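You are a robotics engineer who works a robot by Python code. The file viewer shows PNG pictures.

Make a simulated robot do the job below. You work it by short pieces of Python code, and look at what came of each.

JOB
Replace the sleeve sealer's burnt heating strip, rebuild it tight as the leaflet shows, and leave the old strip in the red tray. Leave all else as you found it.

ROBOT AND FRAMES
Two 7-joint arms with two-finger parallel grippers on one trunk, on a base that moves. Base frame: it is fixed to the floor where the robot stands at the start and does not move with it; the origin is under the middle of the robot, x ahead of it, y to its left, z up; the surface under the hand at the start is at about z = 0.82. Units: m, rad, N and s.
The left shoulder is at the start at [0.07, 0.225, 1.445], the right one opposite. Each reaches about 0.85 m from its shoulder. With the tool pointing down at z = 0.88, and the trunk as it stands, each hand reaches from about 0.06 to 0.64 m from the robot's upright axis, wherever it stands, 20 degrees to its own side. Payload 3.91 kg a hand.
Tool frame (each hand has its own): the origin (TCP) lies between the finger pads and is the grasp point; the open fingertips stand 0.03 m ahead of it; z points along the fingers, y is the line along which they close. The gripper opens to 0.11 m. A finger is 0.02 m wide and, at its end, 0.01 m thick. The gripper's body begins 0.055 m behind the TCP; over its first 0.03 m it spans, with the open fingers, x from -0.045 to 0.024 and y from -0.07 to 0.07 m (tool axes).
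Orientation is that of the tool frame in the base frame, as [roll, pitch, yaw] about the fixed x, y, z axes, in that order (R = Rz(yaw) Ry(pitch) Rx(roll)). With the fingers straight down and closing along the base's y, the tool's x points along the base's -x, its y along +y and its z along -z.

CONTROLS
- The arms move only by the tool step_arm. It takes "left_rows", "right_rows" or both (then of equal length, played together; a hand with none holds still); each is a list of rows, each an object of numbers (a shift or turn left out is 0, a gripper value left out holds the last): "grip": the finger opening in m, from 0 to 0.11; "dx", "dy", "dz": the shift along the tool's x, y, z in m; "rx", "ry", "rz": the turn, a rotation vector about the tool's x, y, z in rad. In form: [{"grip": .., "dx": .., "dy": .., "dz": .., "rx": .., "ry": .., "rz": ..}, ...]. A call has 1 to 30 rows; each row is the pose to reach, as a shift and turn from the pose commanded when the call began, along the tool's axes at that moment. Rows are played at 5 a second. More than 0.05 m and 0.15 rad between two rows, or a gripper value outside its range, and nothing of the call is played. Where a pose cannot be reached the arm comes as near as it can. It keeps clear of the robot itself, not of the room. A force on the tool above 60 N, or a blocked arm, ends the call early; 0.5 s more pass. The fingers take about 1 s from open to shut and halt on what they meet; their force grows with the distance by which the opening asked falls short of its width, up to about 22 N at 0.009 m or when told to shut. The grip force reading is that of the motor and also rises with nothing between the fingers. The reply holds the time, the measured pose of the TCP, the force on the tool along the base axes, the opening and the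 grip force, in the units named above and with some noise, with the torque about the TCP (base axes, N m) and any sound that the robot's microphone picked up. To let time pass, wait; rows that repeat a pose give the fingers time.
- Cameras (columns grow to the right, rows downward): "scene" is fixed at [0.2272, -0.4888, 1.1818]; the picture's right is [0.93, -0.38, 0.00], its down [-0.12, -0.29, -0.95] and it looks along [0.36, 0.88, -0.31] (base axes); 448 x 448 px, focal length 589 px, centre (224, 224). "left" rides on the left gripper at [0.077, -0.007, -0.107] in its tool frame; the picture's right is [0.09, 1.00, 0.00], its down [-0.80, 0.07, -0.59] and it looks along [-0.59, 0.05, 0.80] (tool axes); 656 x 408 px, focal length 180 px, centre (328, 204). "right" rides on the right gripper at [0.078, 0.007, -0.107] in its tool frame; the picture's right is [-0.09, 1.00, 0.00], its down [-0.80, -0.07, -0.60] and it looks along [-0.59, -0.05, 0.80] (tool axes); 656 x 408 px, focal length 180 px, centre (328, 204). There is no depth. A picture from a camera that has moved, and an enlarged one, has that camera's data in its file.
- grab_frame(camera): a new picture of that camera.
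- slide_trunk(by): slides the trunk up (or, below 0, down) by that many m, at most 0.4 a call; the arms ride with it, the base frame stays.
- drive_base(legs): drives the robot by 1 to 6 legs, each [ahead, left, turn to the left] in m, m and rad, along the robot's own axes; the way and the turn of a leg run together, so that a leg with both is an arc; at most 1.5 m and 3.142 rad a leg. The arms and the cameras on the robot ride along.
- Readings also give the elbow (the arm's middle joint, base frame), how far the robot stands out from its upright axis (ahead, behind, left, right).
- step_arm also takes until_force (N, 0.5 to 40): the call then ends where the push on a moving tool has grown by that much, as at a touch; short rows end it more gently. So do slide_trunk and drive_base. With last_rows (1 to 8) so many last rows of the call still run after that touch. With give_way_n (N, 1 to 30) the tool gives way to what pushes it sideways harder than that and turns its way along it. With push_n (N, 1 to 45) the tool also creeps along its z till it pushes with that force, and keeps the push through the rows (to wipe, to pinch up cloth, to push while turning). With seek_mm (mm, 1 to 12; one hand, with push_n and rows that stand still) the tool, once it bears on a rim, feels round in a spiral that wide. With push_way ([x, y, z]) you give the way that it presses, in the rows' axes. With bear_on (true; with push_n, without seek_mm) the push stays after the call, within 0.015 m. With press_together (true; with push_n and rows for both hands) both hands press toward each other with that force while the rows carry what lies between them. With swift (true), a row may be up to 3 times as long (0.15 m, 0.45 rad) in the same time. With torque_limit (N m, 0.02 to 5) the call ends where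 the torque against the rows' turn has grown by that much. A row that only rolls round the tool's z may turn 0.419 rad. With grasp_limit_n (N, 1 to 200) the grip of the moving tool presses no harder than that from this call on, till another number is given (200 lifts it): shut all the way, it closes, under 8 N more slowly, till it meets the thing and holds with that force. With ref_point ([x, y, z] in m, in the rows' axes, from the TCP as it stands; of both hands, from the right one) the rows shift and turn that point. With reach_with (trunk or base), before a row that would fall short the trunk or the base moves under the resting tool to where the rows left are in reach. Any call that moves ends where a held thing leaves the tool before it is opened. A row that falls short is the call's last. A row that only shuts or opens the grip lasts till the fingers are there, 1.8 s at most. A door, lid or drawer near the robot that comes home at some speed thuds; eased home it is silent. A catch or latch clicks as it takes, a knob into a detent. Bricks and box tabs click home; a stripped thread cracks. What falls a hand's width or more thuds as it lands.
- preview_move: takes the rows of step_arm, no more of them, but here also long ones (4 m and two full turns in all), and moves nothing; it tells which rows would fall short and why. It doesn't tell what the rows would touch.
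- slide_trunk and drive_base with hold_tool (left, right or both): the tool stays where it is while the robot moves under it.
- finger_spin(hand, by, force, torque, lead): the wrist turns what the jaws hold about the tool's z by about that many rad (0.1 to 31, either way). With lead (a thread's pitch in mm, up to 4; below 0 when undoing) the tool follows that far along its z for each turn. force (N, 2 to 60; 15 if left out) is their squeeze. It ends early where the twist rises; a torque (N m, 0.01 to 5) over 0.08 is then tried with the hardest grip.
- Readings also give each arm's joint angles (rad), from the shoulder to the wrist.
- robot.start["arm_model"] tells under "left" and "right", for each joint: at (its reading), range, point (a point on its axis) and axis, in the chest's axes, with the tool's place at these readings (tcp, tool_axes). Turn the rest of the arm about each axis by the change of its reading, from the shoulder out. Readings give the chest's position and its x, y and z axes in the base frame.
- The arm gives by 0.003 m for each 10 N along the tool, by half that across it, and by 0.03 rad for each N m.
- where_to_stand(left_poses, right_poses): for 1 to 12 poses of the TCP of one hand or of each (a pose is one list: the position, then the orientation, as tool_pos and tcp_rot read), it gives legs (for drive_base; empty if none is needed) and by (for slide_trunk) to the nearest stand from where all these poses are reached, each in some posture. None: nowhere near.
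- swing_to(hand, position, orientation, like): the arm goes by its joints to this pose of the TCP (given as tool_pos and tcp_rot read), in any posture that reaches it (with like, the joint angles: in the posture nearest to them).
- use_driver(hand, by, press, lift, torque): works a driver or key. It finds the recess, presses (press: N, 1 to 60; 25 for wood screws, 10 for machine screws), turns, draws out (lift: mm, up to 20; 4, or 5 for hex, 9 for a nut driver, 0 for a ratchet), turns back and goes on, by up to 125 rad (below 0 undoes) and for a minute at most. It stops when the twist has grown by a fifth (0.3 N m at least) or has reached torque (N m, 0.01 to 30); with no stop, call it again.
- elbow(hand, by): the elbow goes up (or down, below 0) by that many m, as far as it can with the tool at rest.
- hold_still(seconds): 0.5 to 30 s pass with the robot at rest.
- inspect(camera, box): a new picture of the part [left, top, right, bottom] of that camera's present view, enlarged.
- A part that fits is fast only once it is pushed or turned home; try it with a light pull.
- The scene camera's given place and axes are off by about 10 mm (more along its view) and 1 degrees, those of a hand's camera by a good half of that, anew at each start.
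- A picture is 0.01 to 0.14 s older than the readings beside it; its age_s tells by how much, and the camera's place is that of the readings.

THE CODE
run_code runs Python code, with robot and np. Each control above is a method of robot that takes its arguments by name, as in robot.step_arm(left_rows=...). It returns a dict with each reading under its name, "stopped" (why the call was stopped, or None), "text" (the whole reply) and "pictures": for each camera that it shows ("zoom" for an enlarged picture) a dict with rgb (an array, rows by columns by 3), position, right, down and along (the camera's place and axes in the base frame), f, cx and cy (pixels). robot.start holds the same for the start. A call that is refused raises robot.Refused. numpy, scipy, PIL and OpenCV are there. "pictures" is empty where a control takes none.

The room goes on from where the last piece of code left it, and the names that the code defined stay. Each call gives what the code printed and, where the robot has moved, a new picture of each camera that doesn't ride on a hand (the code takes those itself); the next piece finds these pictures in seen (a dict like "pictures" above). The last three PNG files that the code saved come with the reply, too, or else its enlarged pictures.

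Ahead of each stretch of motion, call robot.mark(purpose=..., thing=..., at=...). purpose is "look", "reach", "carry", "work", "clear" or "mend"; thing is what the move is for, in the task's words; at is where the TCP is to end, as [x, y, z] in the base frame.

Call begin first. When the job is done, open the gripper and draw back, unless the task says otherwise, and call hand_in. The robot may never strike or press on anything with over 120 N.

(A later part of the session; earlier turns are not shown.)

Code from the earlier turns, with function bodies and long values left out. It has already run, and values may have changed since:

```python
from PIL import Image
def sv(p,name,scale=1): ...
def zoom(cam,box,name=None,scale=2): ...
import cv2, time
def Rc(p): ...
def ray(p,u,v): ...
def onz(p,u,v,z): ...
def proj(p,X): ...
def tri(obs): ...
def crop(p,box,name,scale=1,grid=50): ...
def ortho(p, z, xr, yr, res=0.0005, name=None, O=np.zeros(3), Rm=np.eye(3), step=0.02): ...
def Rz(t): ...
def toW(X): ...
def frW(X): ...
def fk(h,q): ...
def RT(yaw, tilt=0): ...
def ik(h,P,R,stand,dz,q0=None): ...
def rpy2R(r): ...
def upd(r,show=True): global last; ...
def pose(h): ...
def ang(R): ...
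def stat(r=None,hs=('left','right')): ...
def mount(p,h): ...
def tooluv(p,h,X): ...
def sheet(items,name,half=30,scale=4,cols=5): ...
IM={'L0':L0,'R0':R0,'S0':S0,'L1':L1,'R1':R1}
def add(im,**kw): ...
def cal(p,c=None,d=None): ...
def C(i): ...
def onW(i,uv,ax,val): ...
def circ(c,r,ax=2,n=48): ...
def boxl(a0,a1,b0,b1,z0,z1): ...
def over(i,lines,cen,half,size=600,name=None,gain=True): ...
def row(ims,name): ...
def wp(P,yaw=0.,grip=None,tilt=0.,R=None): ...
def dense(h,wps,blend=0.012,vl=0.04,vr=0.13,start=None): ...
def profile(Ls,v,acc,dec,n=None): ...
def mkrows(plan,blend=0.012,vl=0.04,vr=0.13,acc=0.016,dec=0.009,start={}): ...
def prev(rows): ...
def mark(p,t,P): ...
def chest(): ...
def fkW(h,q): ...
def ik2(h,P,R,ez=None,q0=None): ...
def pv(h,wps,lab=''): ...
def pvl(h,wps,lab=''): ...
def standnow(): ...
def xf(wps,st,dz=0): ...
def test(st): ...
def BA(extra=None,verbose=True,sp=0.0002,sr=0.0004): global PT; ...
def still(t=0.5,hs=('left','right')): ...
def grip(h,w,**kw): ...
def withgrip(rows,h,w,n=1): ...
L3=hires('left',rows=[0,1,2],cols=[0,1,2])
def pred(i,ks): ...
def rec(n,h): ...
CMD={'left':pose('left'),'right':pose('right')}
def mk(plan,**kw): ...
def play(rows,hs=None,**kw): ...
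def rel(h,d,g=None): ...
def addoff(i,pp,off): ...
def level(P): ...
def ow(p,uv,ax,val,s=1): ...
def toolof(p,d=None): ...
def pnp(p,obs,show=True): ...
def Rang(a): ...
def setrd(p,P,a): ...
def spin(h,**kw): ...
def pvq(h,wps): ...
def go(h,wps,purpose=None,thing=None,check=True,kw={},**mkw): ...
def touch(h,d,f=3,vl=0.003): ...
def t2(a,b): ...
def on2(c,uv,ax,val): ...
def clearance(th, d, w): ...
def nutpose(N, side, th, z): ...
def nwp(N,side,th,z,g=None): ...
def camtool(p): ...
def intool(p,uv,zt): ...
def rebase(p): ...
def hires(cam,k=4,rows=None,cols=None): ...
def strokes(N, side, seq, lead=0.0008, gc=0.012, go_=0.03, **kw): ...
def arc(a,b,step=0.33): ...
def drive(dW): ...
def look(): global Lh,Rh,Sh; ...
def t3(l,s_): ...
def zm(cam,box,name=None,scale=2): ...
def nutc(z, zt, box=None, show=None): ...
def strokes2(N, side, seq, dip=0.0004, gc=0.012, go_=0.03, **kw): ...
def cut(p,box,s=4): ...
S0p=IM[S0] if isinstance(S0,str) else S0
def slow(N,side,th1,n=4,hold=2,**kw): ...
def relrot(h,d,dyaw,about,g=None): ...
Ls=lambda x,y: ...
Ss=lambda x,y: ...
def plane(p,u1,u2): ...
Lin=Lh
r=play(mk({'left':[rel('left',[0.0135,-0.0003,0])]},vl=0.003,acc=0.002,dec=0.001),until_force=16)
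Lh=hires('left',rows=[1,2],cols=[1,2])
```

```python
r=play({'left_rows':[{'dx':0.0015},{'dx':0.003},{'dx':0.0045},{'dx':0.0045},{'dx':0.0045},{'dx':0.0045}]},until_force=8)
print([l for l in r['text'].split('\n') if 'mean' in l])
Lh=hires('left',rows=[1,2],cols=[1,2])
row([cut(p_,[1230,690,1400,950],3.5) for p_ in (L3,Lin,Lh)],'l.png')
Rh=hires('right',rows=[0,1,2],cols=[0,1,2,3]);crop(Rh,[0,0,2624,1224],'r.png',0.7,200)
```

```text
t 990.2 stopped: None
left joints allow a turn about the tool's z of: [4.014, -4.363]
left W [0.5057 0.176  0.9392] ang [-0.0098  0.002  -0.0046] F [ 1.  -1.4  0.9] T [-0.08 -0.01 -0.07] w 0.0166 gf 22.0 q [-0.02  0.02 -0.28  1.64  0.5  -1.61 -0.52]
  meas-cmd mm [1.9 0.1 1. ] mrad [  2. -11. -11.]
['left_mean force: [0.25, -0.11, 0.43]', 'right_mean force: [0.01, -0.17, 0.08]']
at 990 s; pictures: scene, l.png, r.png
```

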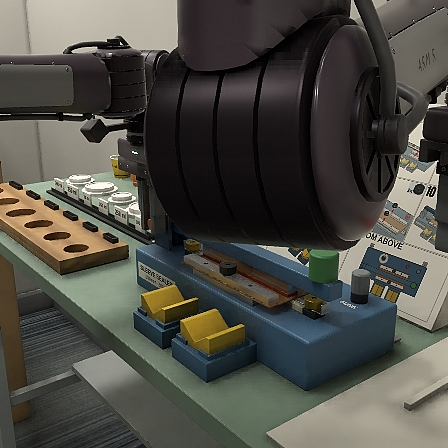

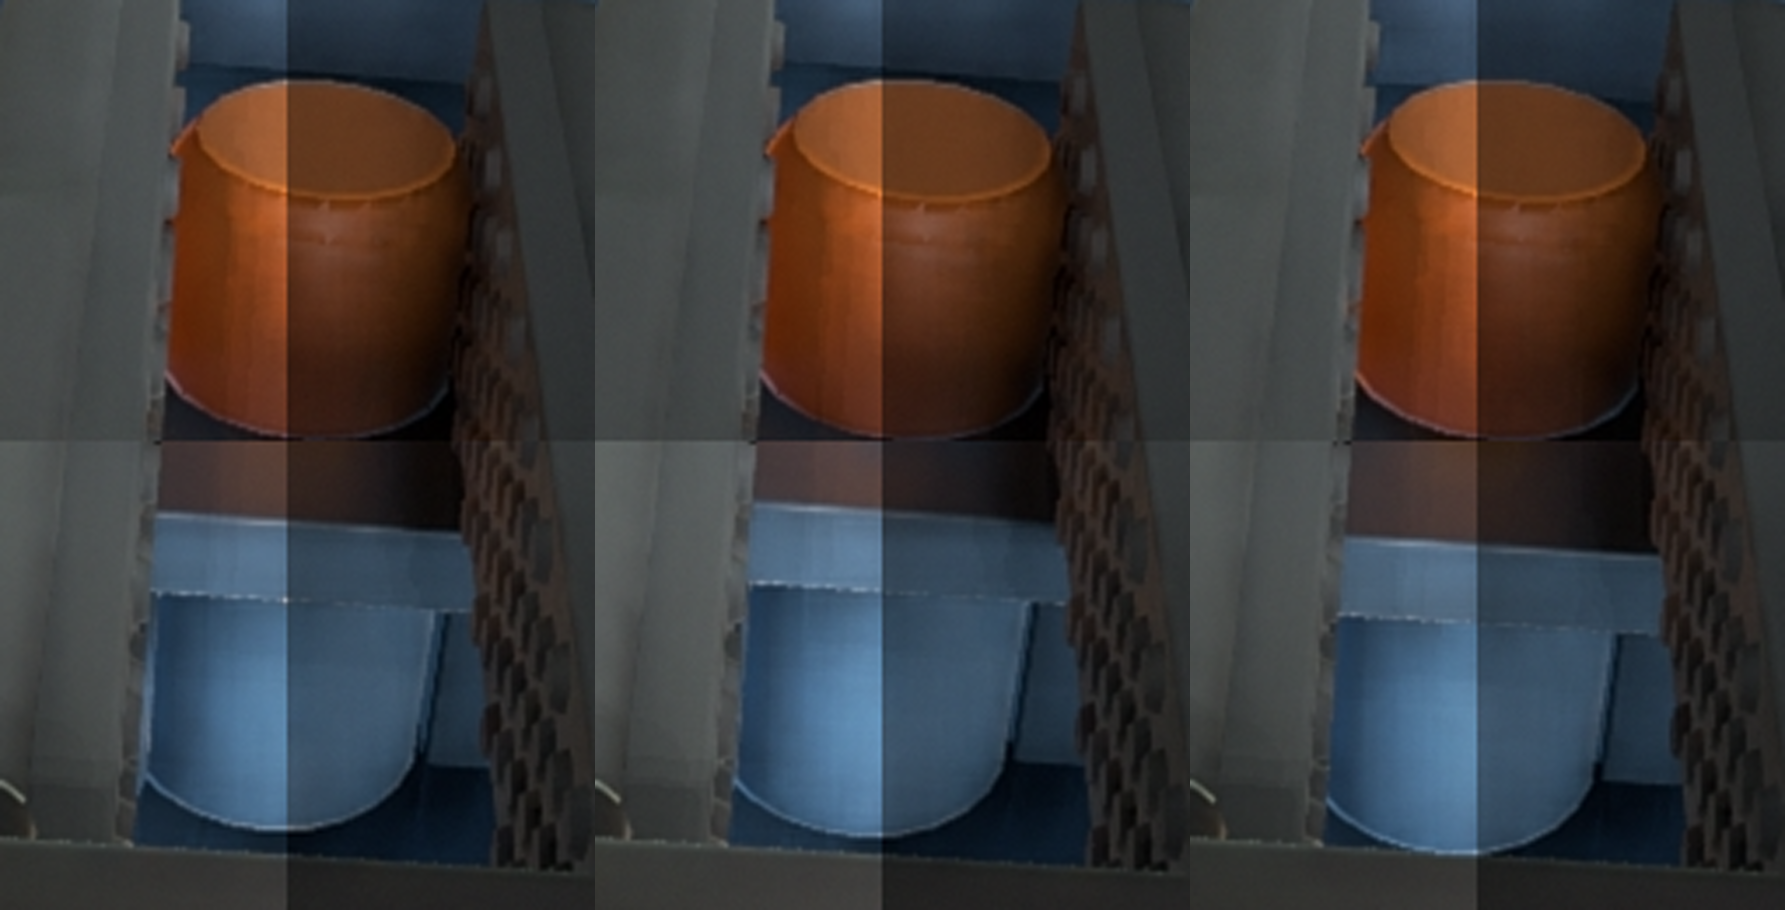

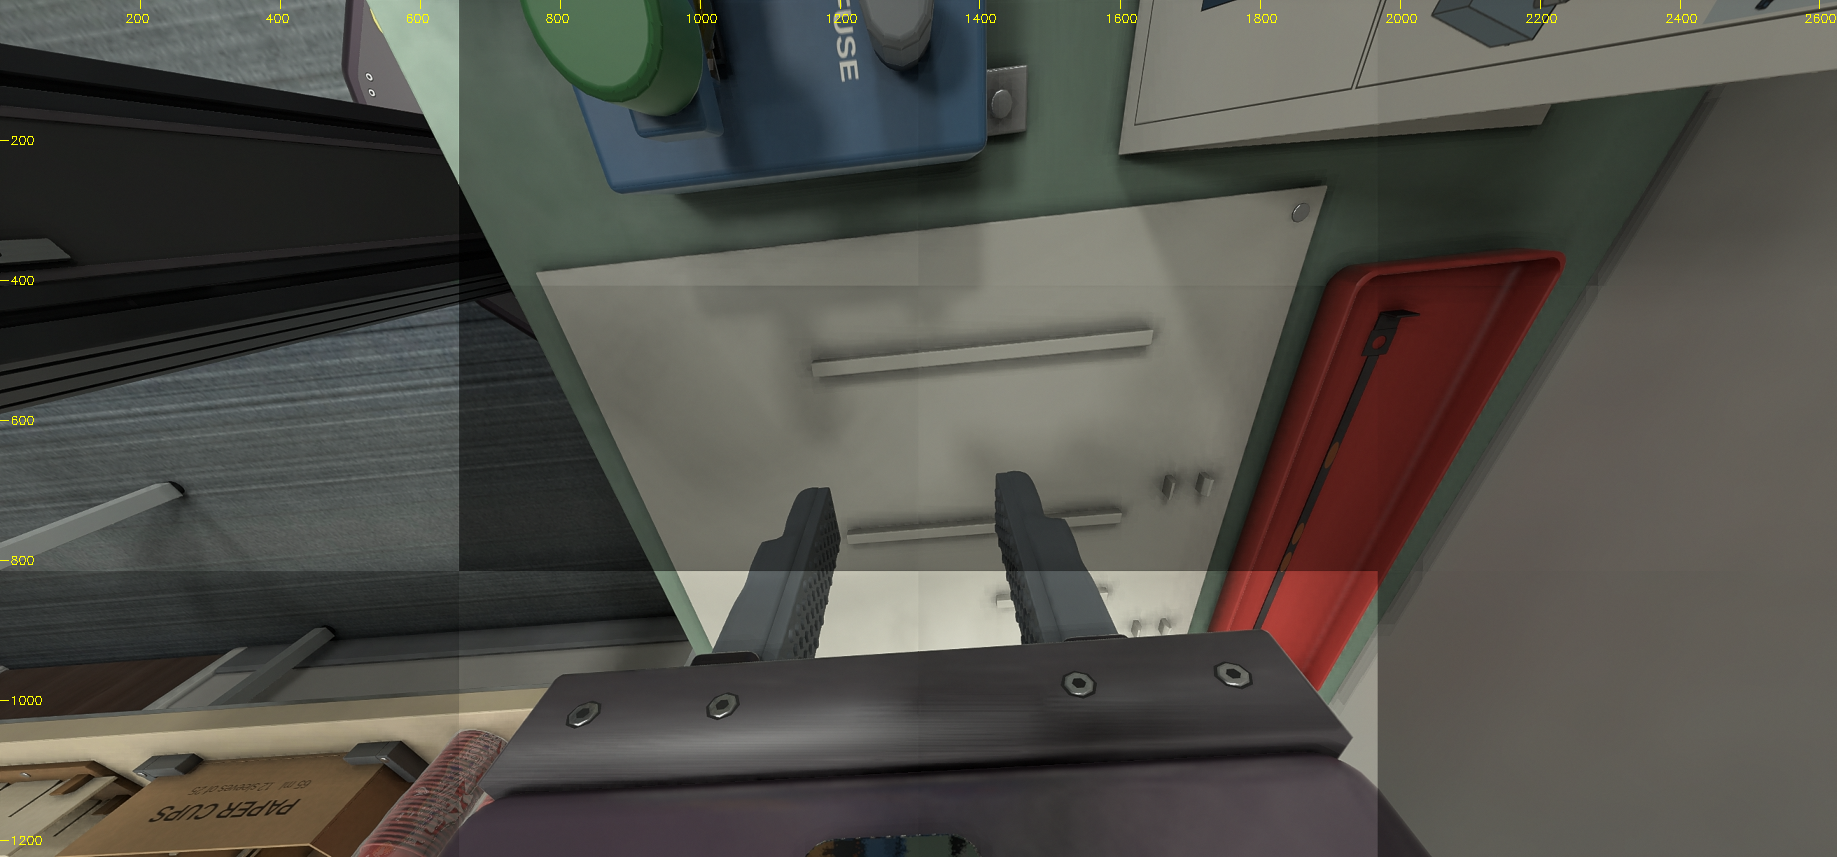

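```python
crop(S0p,[540,820,720,960],'s.png',7,20)
print([ (k,v['cam'],v['rgb'].shape) for k,v in IM.items()])
c=C(S0p)
for a in (0.4975,0.4995,0.5194): print(a,proj(c,frW([a,0.1763,0.9185])))
import os;print([f for f in os.listdir('.') if not f[0].isdigit()][:60])
```

```text
[('L0', 'left', (1632, 2624, 3)), ('R0', 'right', (1632, 2624, 3)), ('S0', 'scene', (1792, 1792, 3)), ('L1', 'left', (1632, 2624, 3)), ('R1', 'right', (1632, 2624, 3)), ('L2', 'left', (1632, 2624, 3)), ('R2', 'right', (1632, 2624, 3)), ('L3', 'left', (1632, 2624, 3)), ('R3', 'right', (1632, 2624, 3)), ('R4', 'right', (1632, 2624, 3)), ('R5', 'right', (1632, 2624, 3)), ('Sc', 'scene', (1792, 1792, 3)), ('Lc', 'left', (1632, 2624, 3)), ('Sd', 'scene', (1792, 1792, 3)), ('Ld', 'left', (1632, 2624, 3)), ('Rn', 'right', (1632, 2624, 3)), ('Rcov', 'right', (1632, 2624, 3))]
0.4975 [591.8523 898.5843]
0.4995 [596.6272 897.5487]
0.5194 [643.4366 887.3962]
['now.json', '.link', 'r.png', '.new', 'a.png', '.mark', 'c.png', 's.png', '.shown', 's2.png', 'l.png', 'z.png', 'printed.txt', 'pics', 'o.png', 'b.png']
at 990 s; pictures: s.png
```

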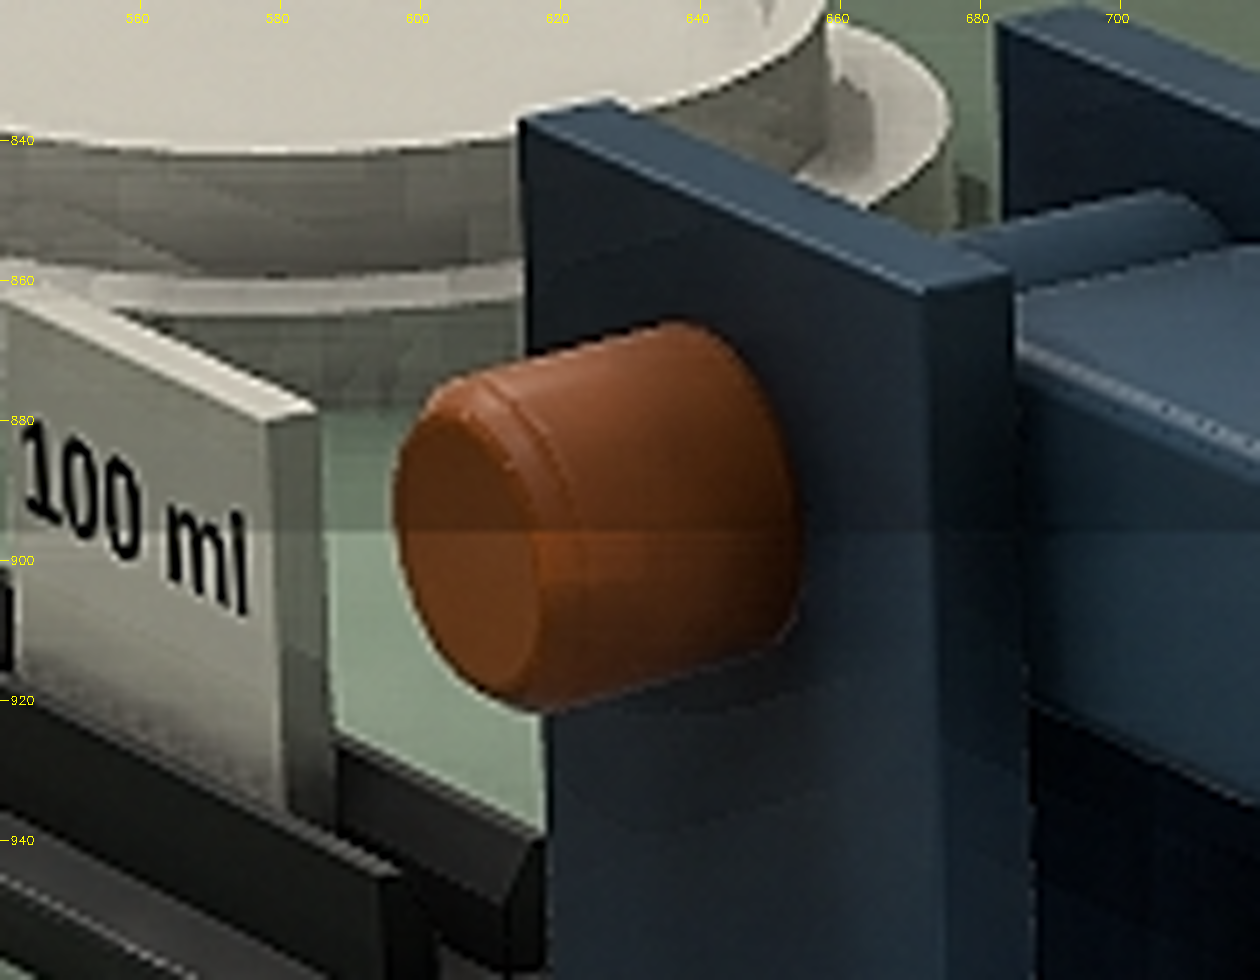

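```python
mark('work','orange hinge pin',[0.5088,0.176,0.9378])
r=play({'left_rows':[{'dx':-0.002,'dz':0.0005},{'dx':-0.004,'dz':0.0008},{'dx':-0.0055,'dz':0.0008}]},until_force=5)
Lh=hires('left',rows=[1,2],cols=[1,2])
row([cut(p_,[1230,690,1400,950],3.5) for p_ in (L3,Lin,Lh)],'l.png')
```

```text
t 991.4 stopped: stopped in row 3 (left hand): the force on the tool changed by as much as was asked; the commanded pose now lies on the row's line, as far along as the tool got
left joints allow a turn about the tool's z of: [4.014, -4.363] | stopped in row 3 (left hand): the force on the tool changed by as much as was asked; the commanded pose now lies on the row's line, as far along as the tool got
left W [0.5086 0.1769 0.9379] ang [-0.0078  0.004  -0.0046] F [-1.4 -1.2  1.8] T [-0.04  0.02  0.  ] w 0.0166 gf 21.6 q [-0.01  0.02 -0.28  1.62  0.5  -1.61 -0.52]
  meas-cmd mm [0. 0. 0.] mrad [0. 0. 0.]
at 991 s; pictures: scene, l.png
```

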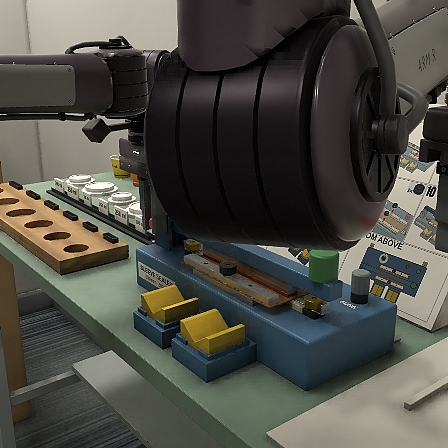

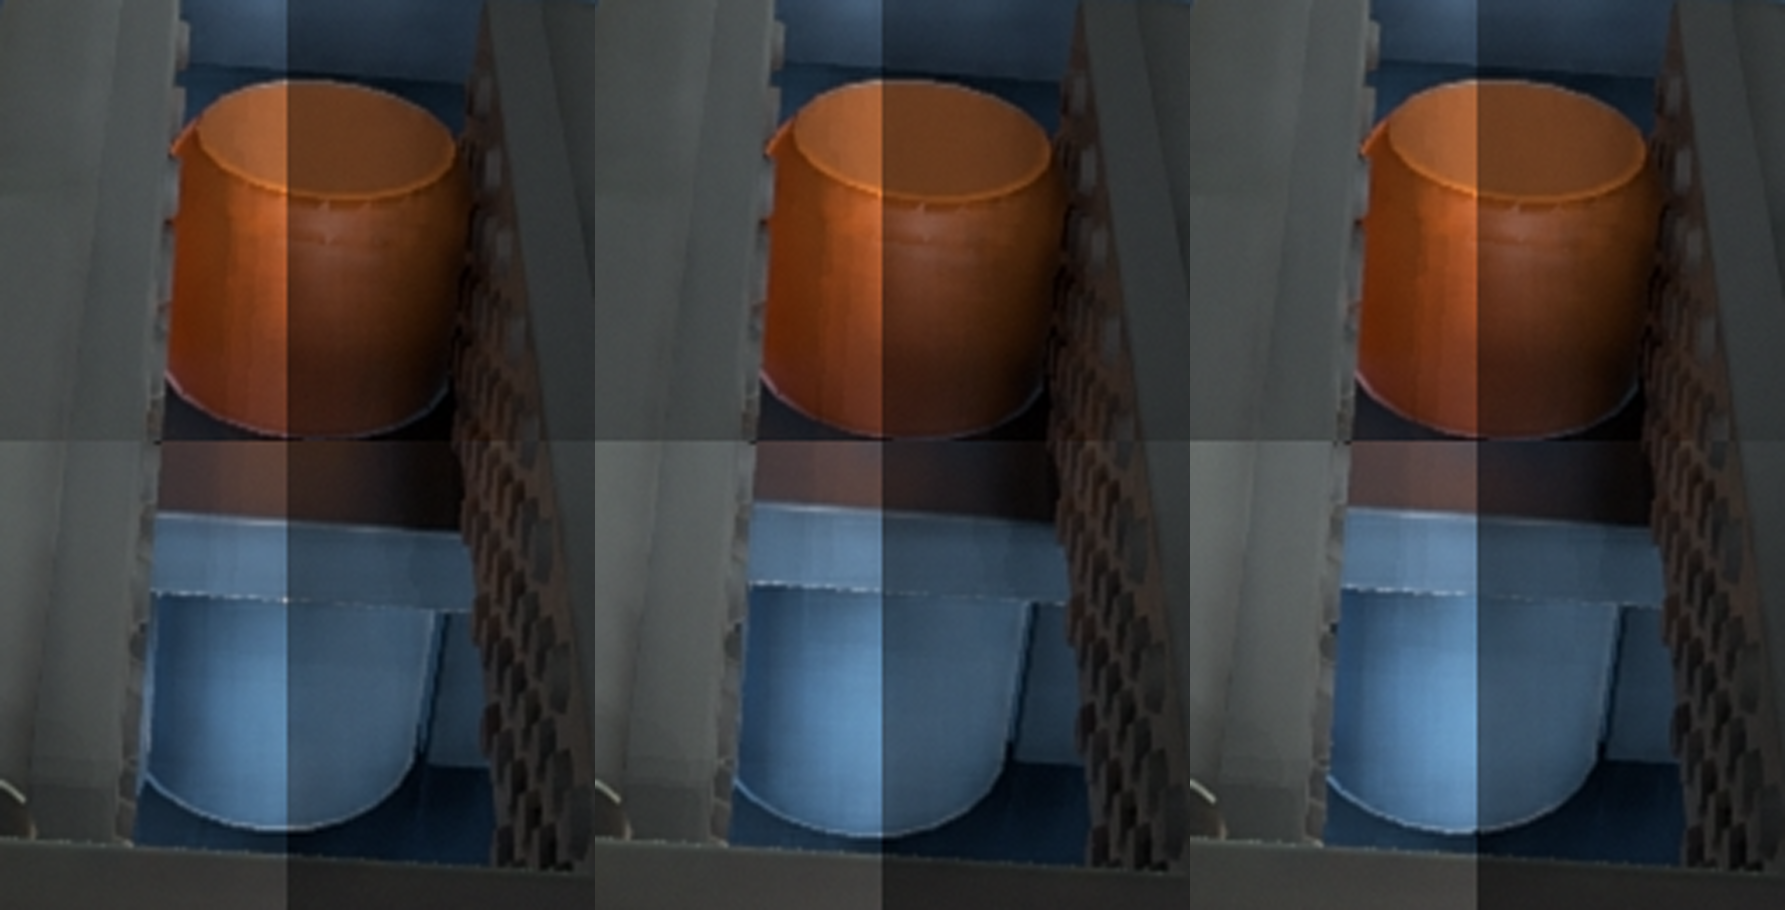

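```python
mark('clear','orange hinge pin',[0.46,0.28,0.98])
grip('left',0.036)
CMD['left']=pose('left');p=toW(CMD['left'][0])
w=[wp([p[0]-0.022,p[1],p[2]+0.008],0,0.04),wp([0.462,0.215,0.962],0,0.05),wp([0.465,0.28,0.98],0,0.06)]
go('left',w,'clear','orange hinge pin',vl=0.025,acc=0.008)
upd(robot.hold_still(seconds=1.0),False)
Sh=hires('scene');Lh=hires('left')
row([cut(p_,[560,820,720,960],5.5) for p_ in (S0p,Sh)],'s.png')
crop(Lh,[0,300,1500,1150],'l.png',1,100)
row([cv2.resize(p_['rgb'],None,fx=0.52,fy=0.52,interpolation=cv2.INTER_AREA) for p_ in (S0p,Sh)],'a.png')
```

```text
t 992.3 stopped: None
left joints allow a turn about the tool's z of: [4.014, -4.363]
left W [0.5081 0.1767 0.9382] ang [-0.0068  0.006  -0.0046] F [-2.   0.3  1.3] T [ 0.07 -0.01  0.05] w 0.036 gf 0.0 q [-0.01  0.02 -0.28  1.62  0.5  -1.61 -0.52]
  meas-cmd mm [-0.6 -0.2  0.3] mrad [0. 2. 1.]
t 995.6 stopped: None
left joints allow a turn about the tool's z of: [3.142, -0.175]
left W [0.4653 0.2803 0.9795] ang [ 0.0072 -0.003   0.0036] F [-0.2  0.7 -0.5] T [-0.   -0.01  0.01] w 0.0597 gf 0.0 q [-0.08  0.07  0.    1.79  0.43 -1.72 -0.71]
  meas-cmd mm [ 0.3  0.3 -0.5] mrad [ 3.6 -3.   7.2]
at 997 s; pictures: scene, s.png, l.png, a.png
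```

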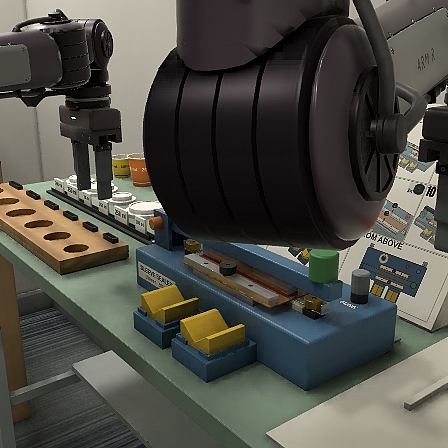

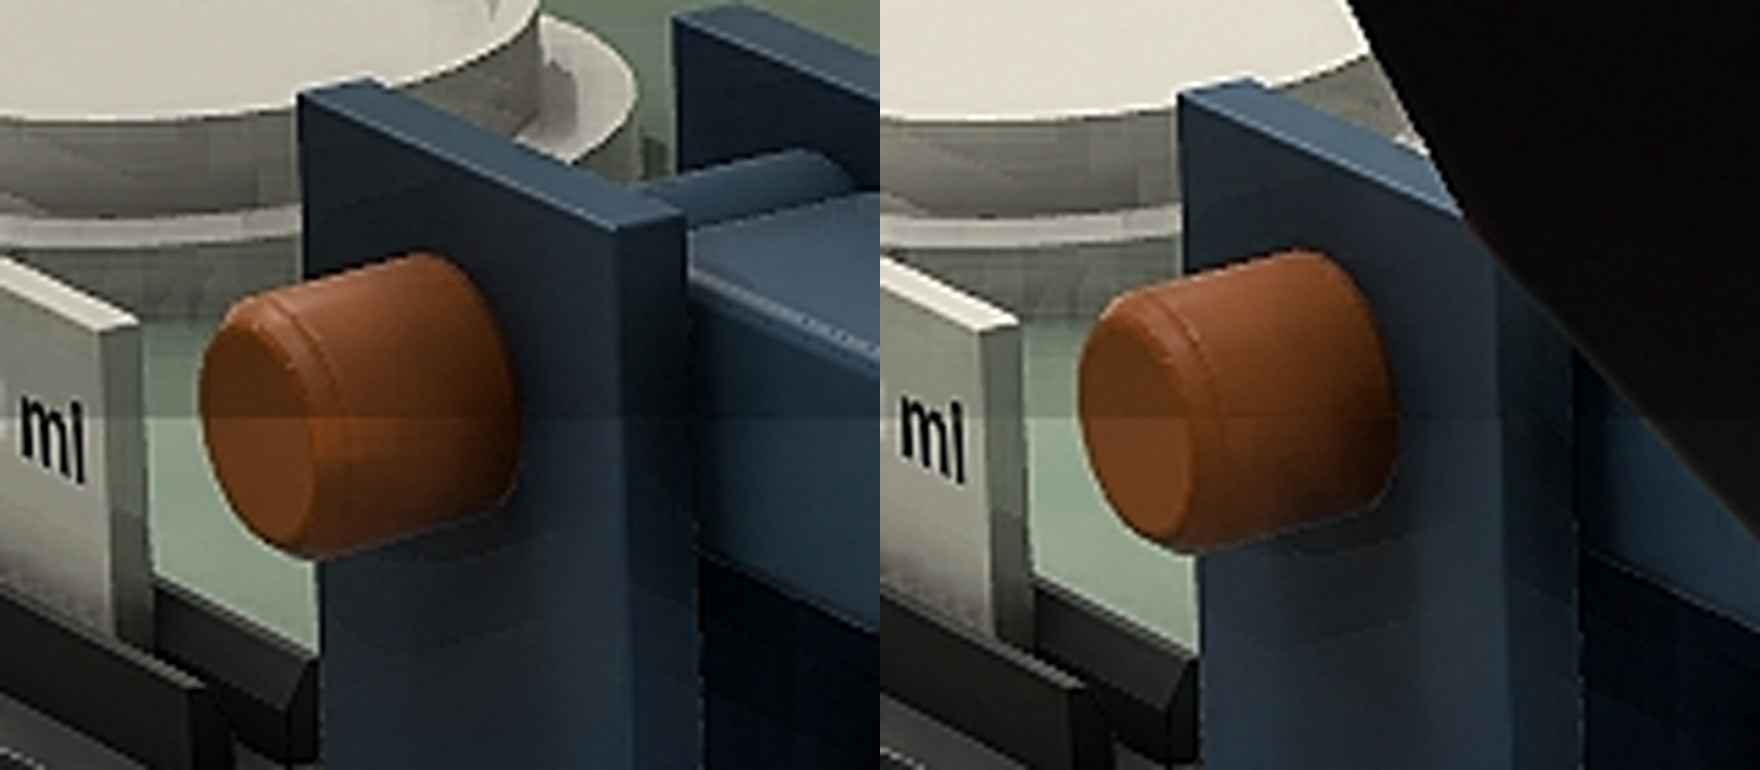

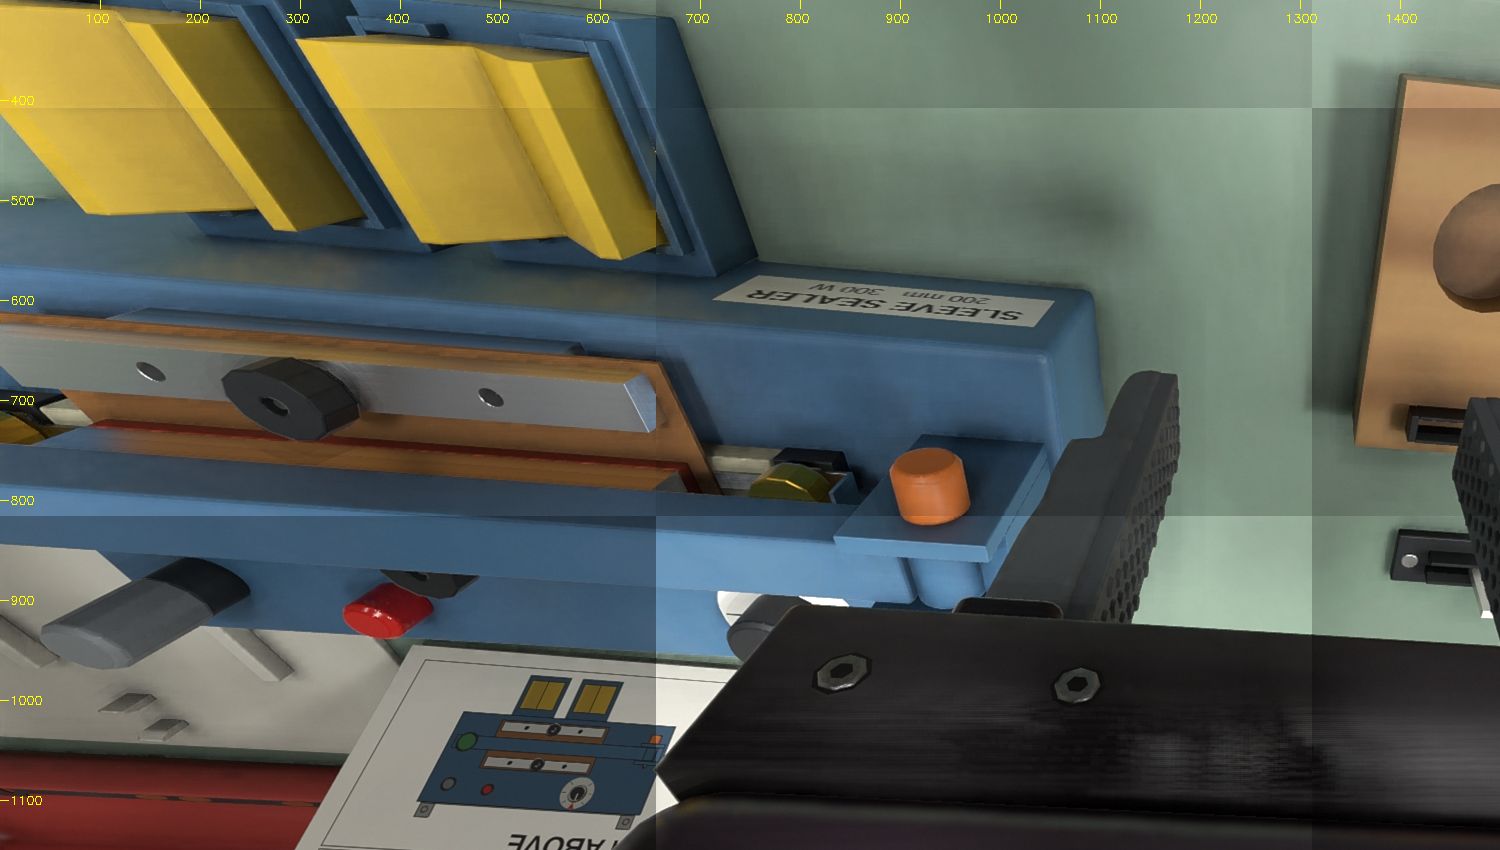

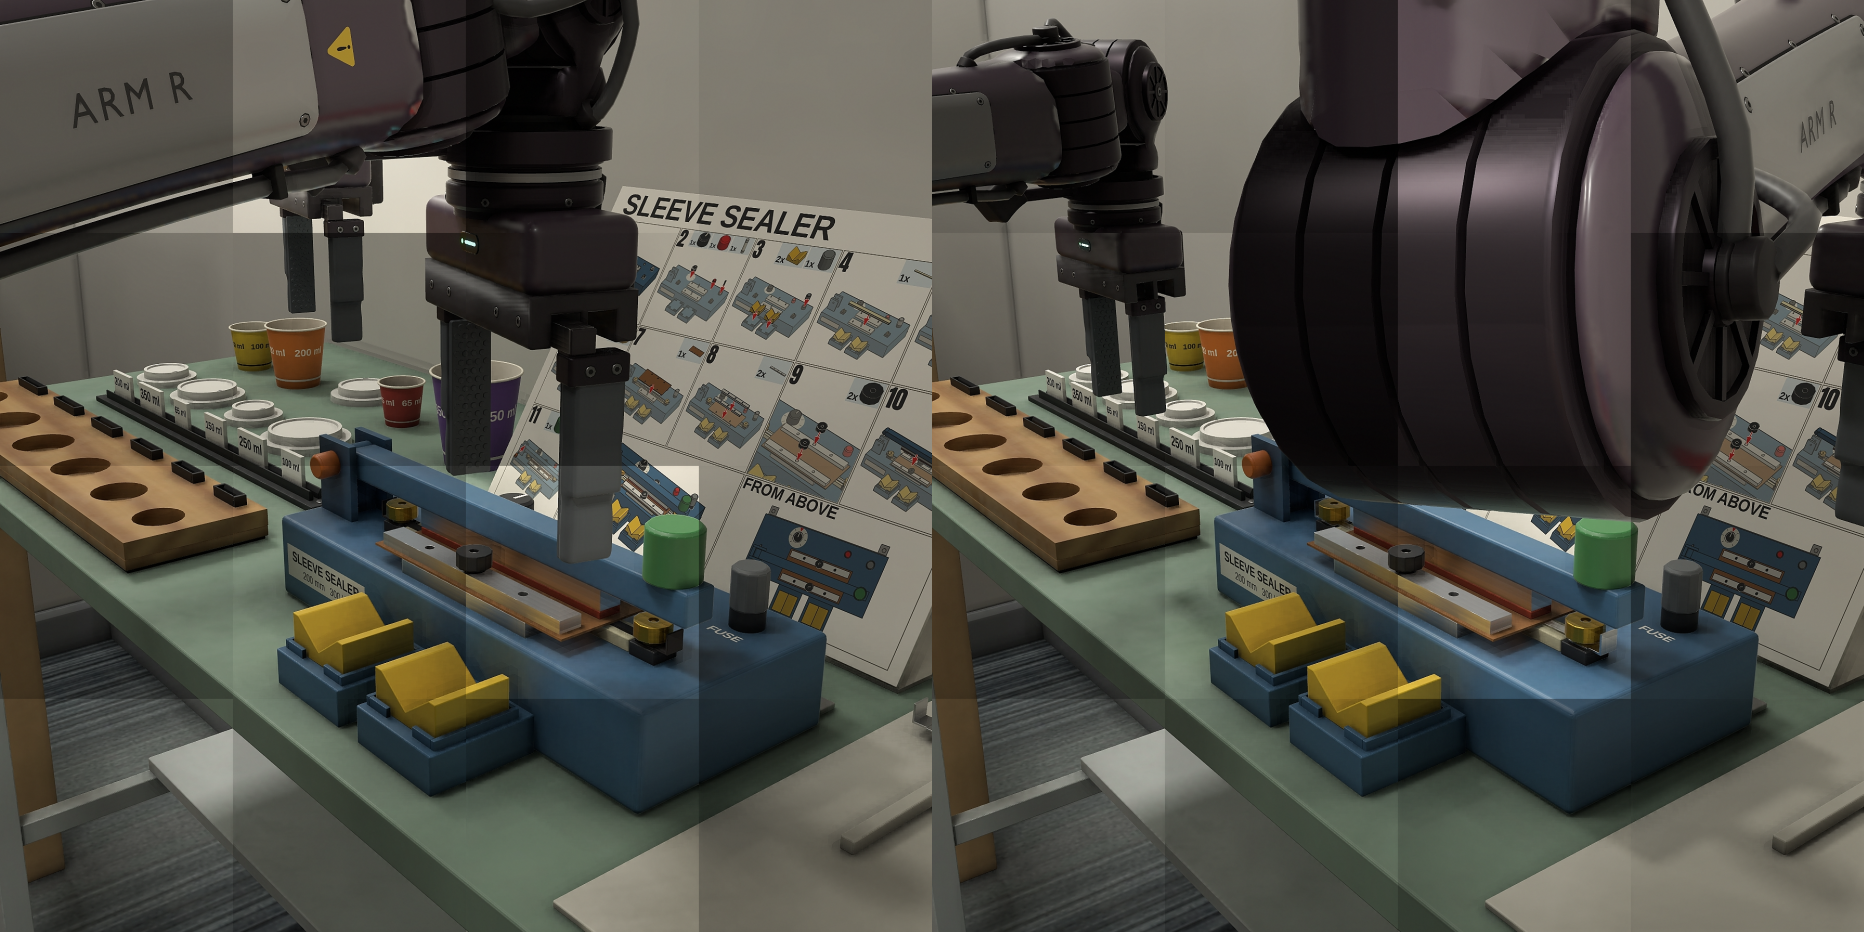

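```python
r=still(3)
S2=hires('scene',rows=[1,2,3],cols=[1,2,3])
a=np.hstack([cut(p_,[1130,970,1520,1290],2.3) for p_ in (S0p,S2)]);b=np.hstack([cut(p_,[580,850,970,1130],2.3) for p_ in (S0p,S2)])
Image.fromarray(np.vstack([a,b])).save('s.png')
zoom('right',[400,70,600,250],'r.png',1.5);
```

```text
t 999.6 stopped: None
left W [0.4665 0.2804 0.9785] ang [ 0.0072 -0.003   0.0036] F [-0.5  0.4  0.4] T [-0.   -0.01  0.01] w 0.0597 gf 0.2 q [-0.07  0.06  0.    1.79  0.43 -1.72 -0.71]
right W [ 0.601  -0.2504  1.0183] ang [-1.57   -0.0016 -0.001 ] F [0.1 0.3 0.8] T [-0.06  0.02  0.02] w 0.0496 gf 0.0 q [-0.14  0.13 -0.03  1.97  0.46 -1.84  1.46]
at 1000 s; pictures: scene, s.png, r.png
```

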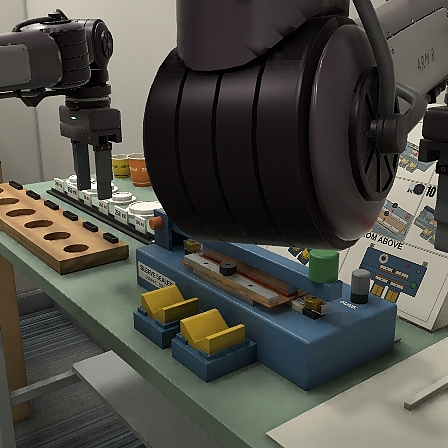

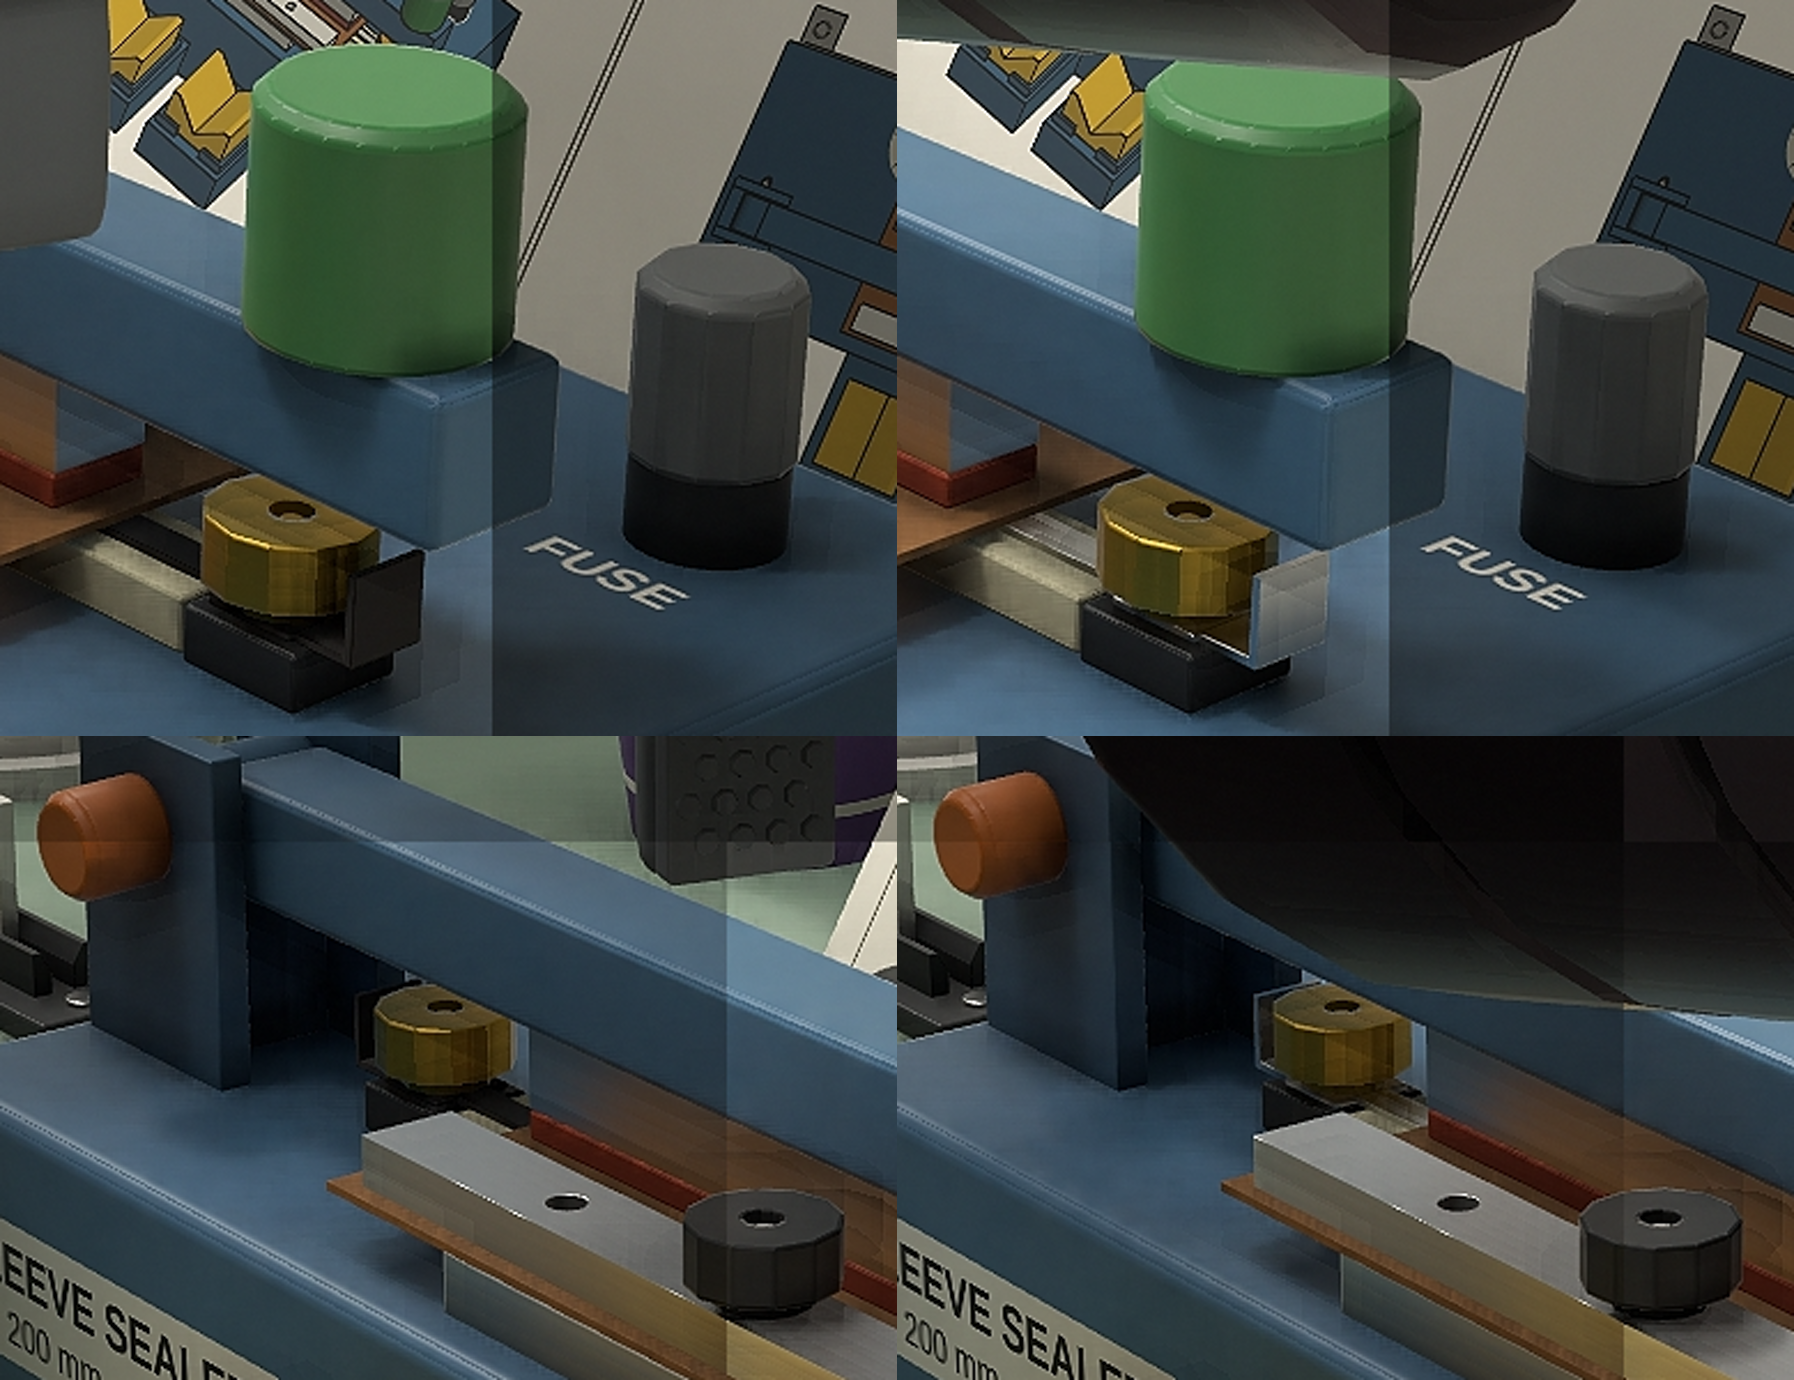

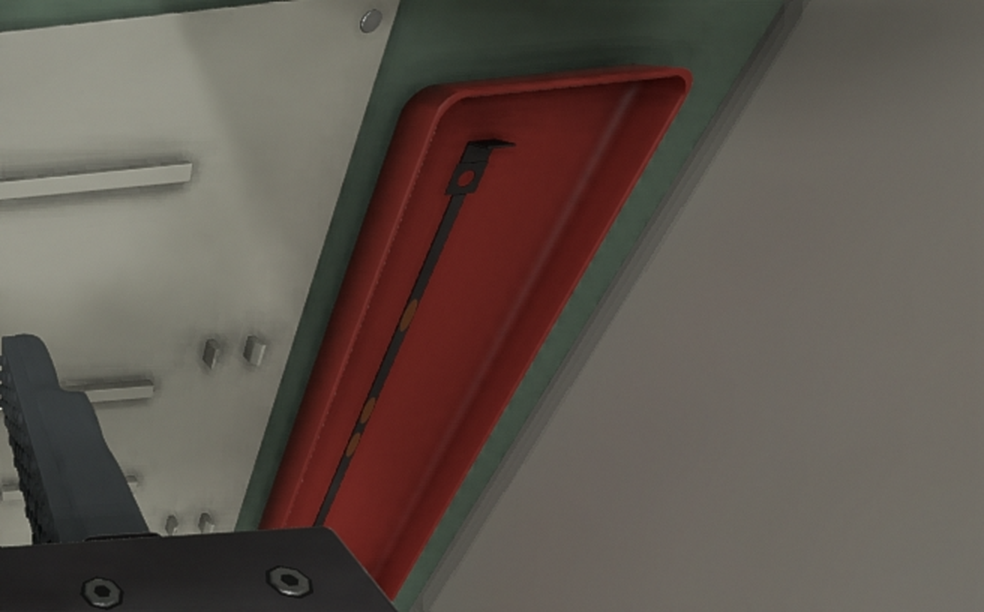

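Request:
hand_in()

```text
Handed in.
```

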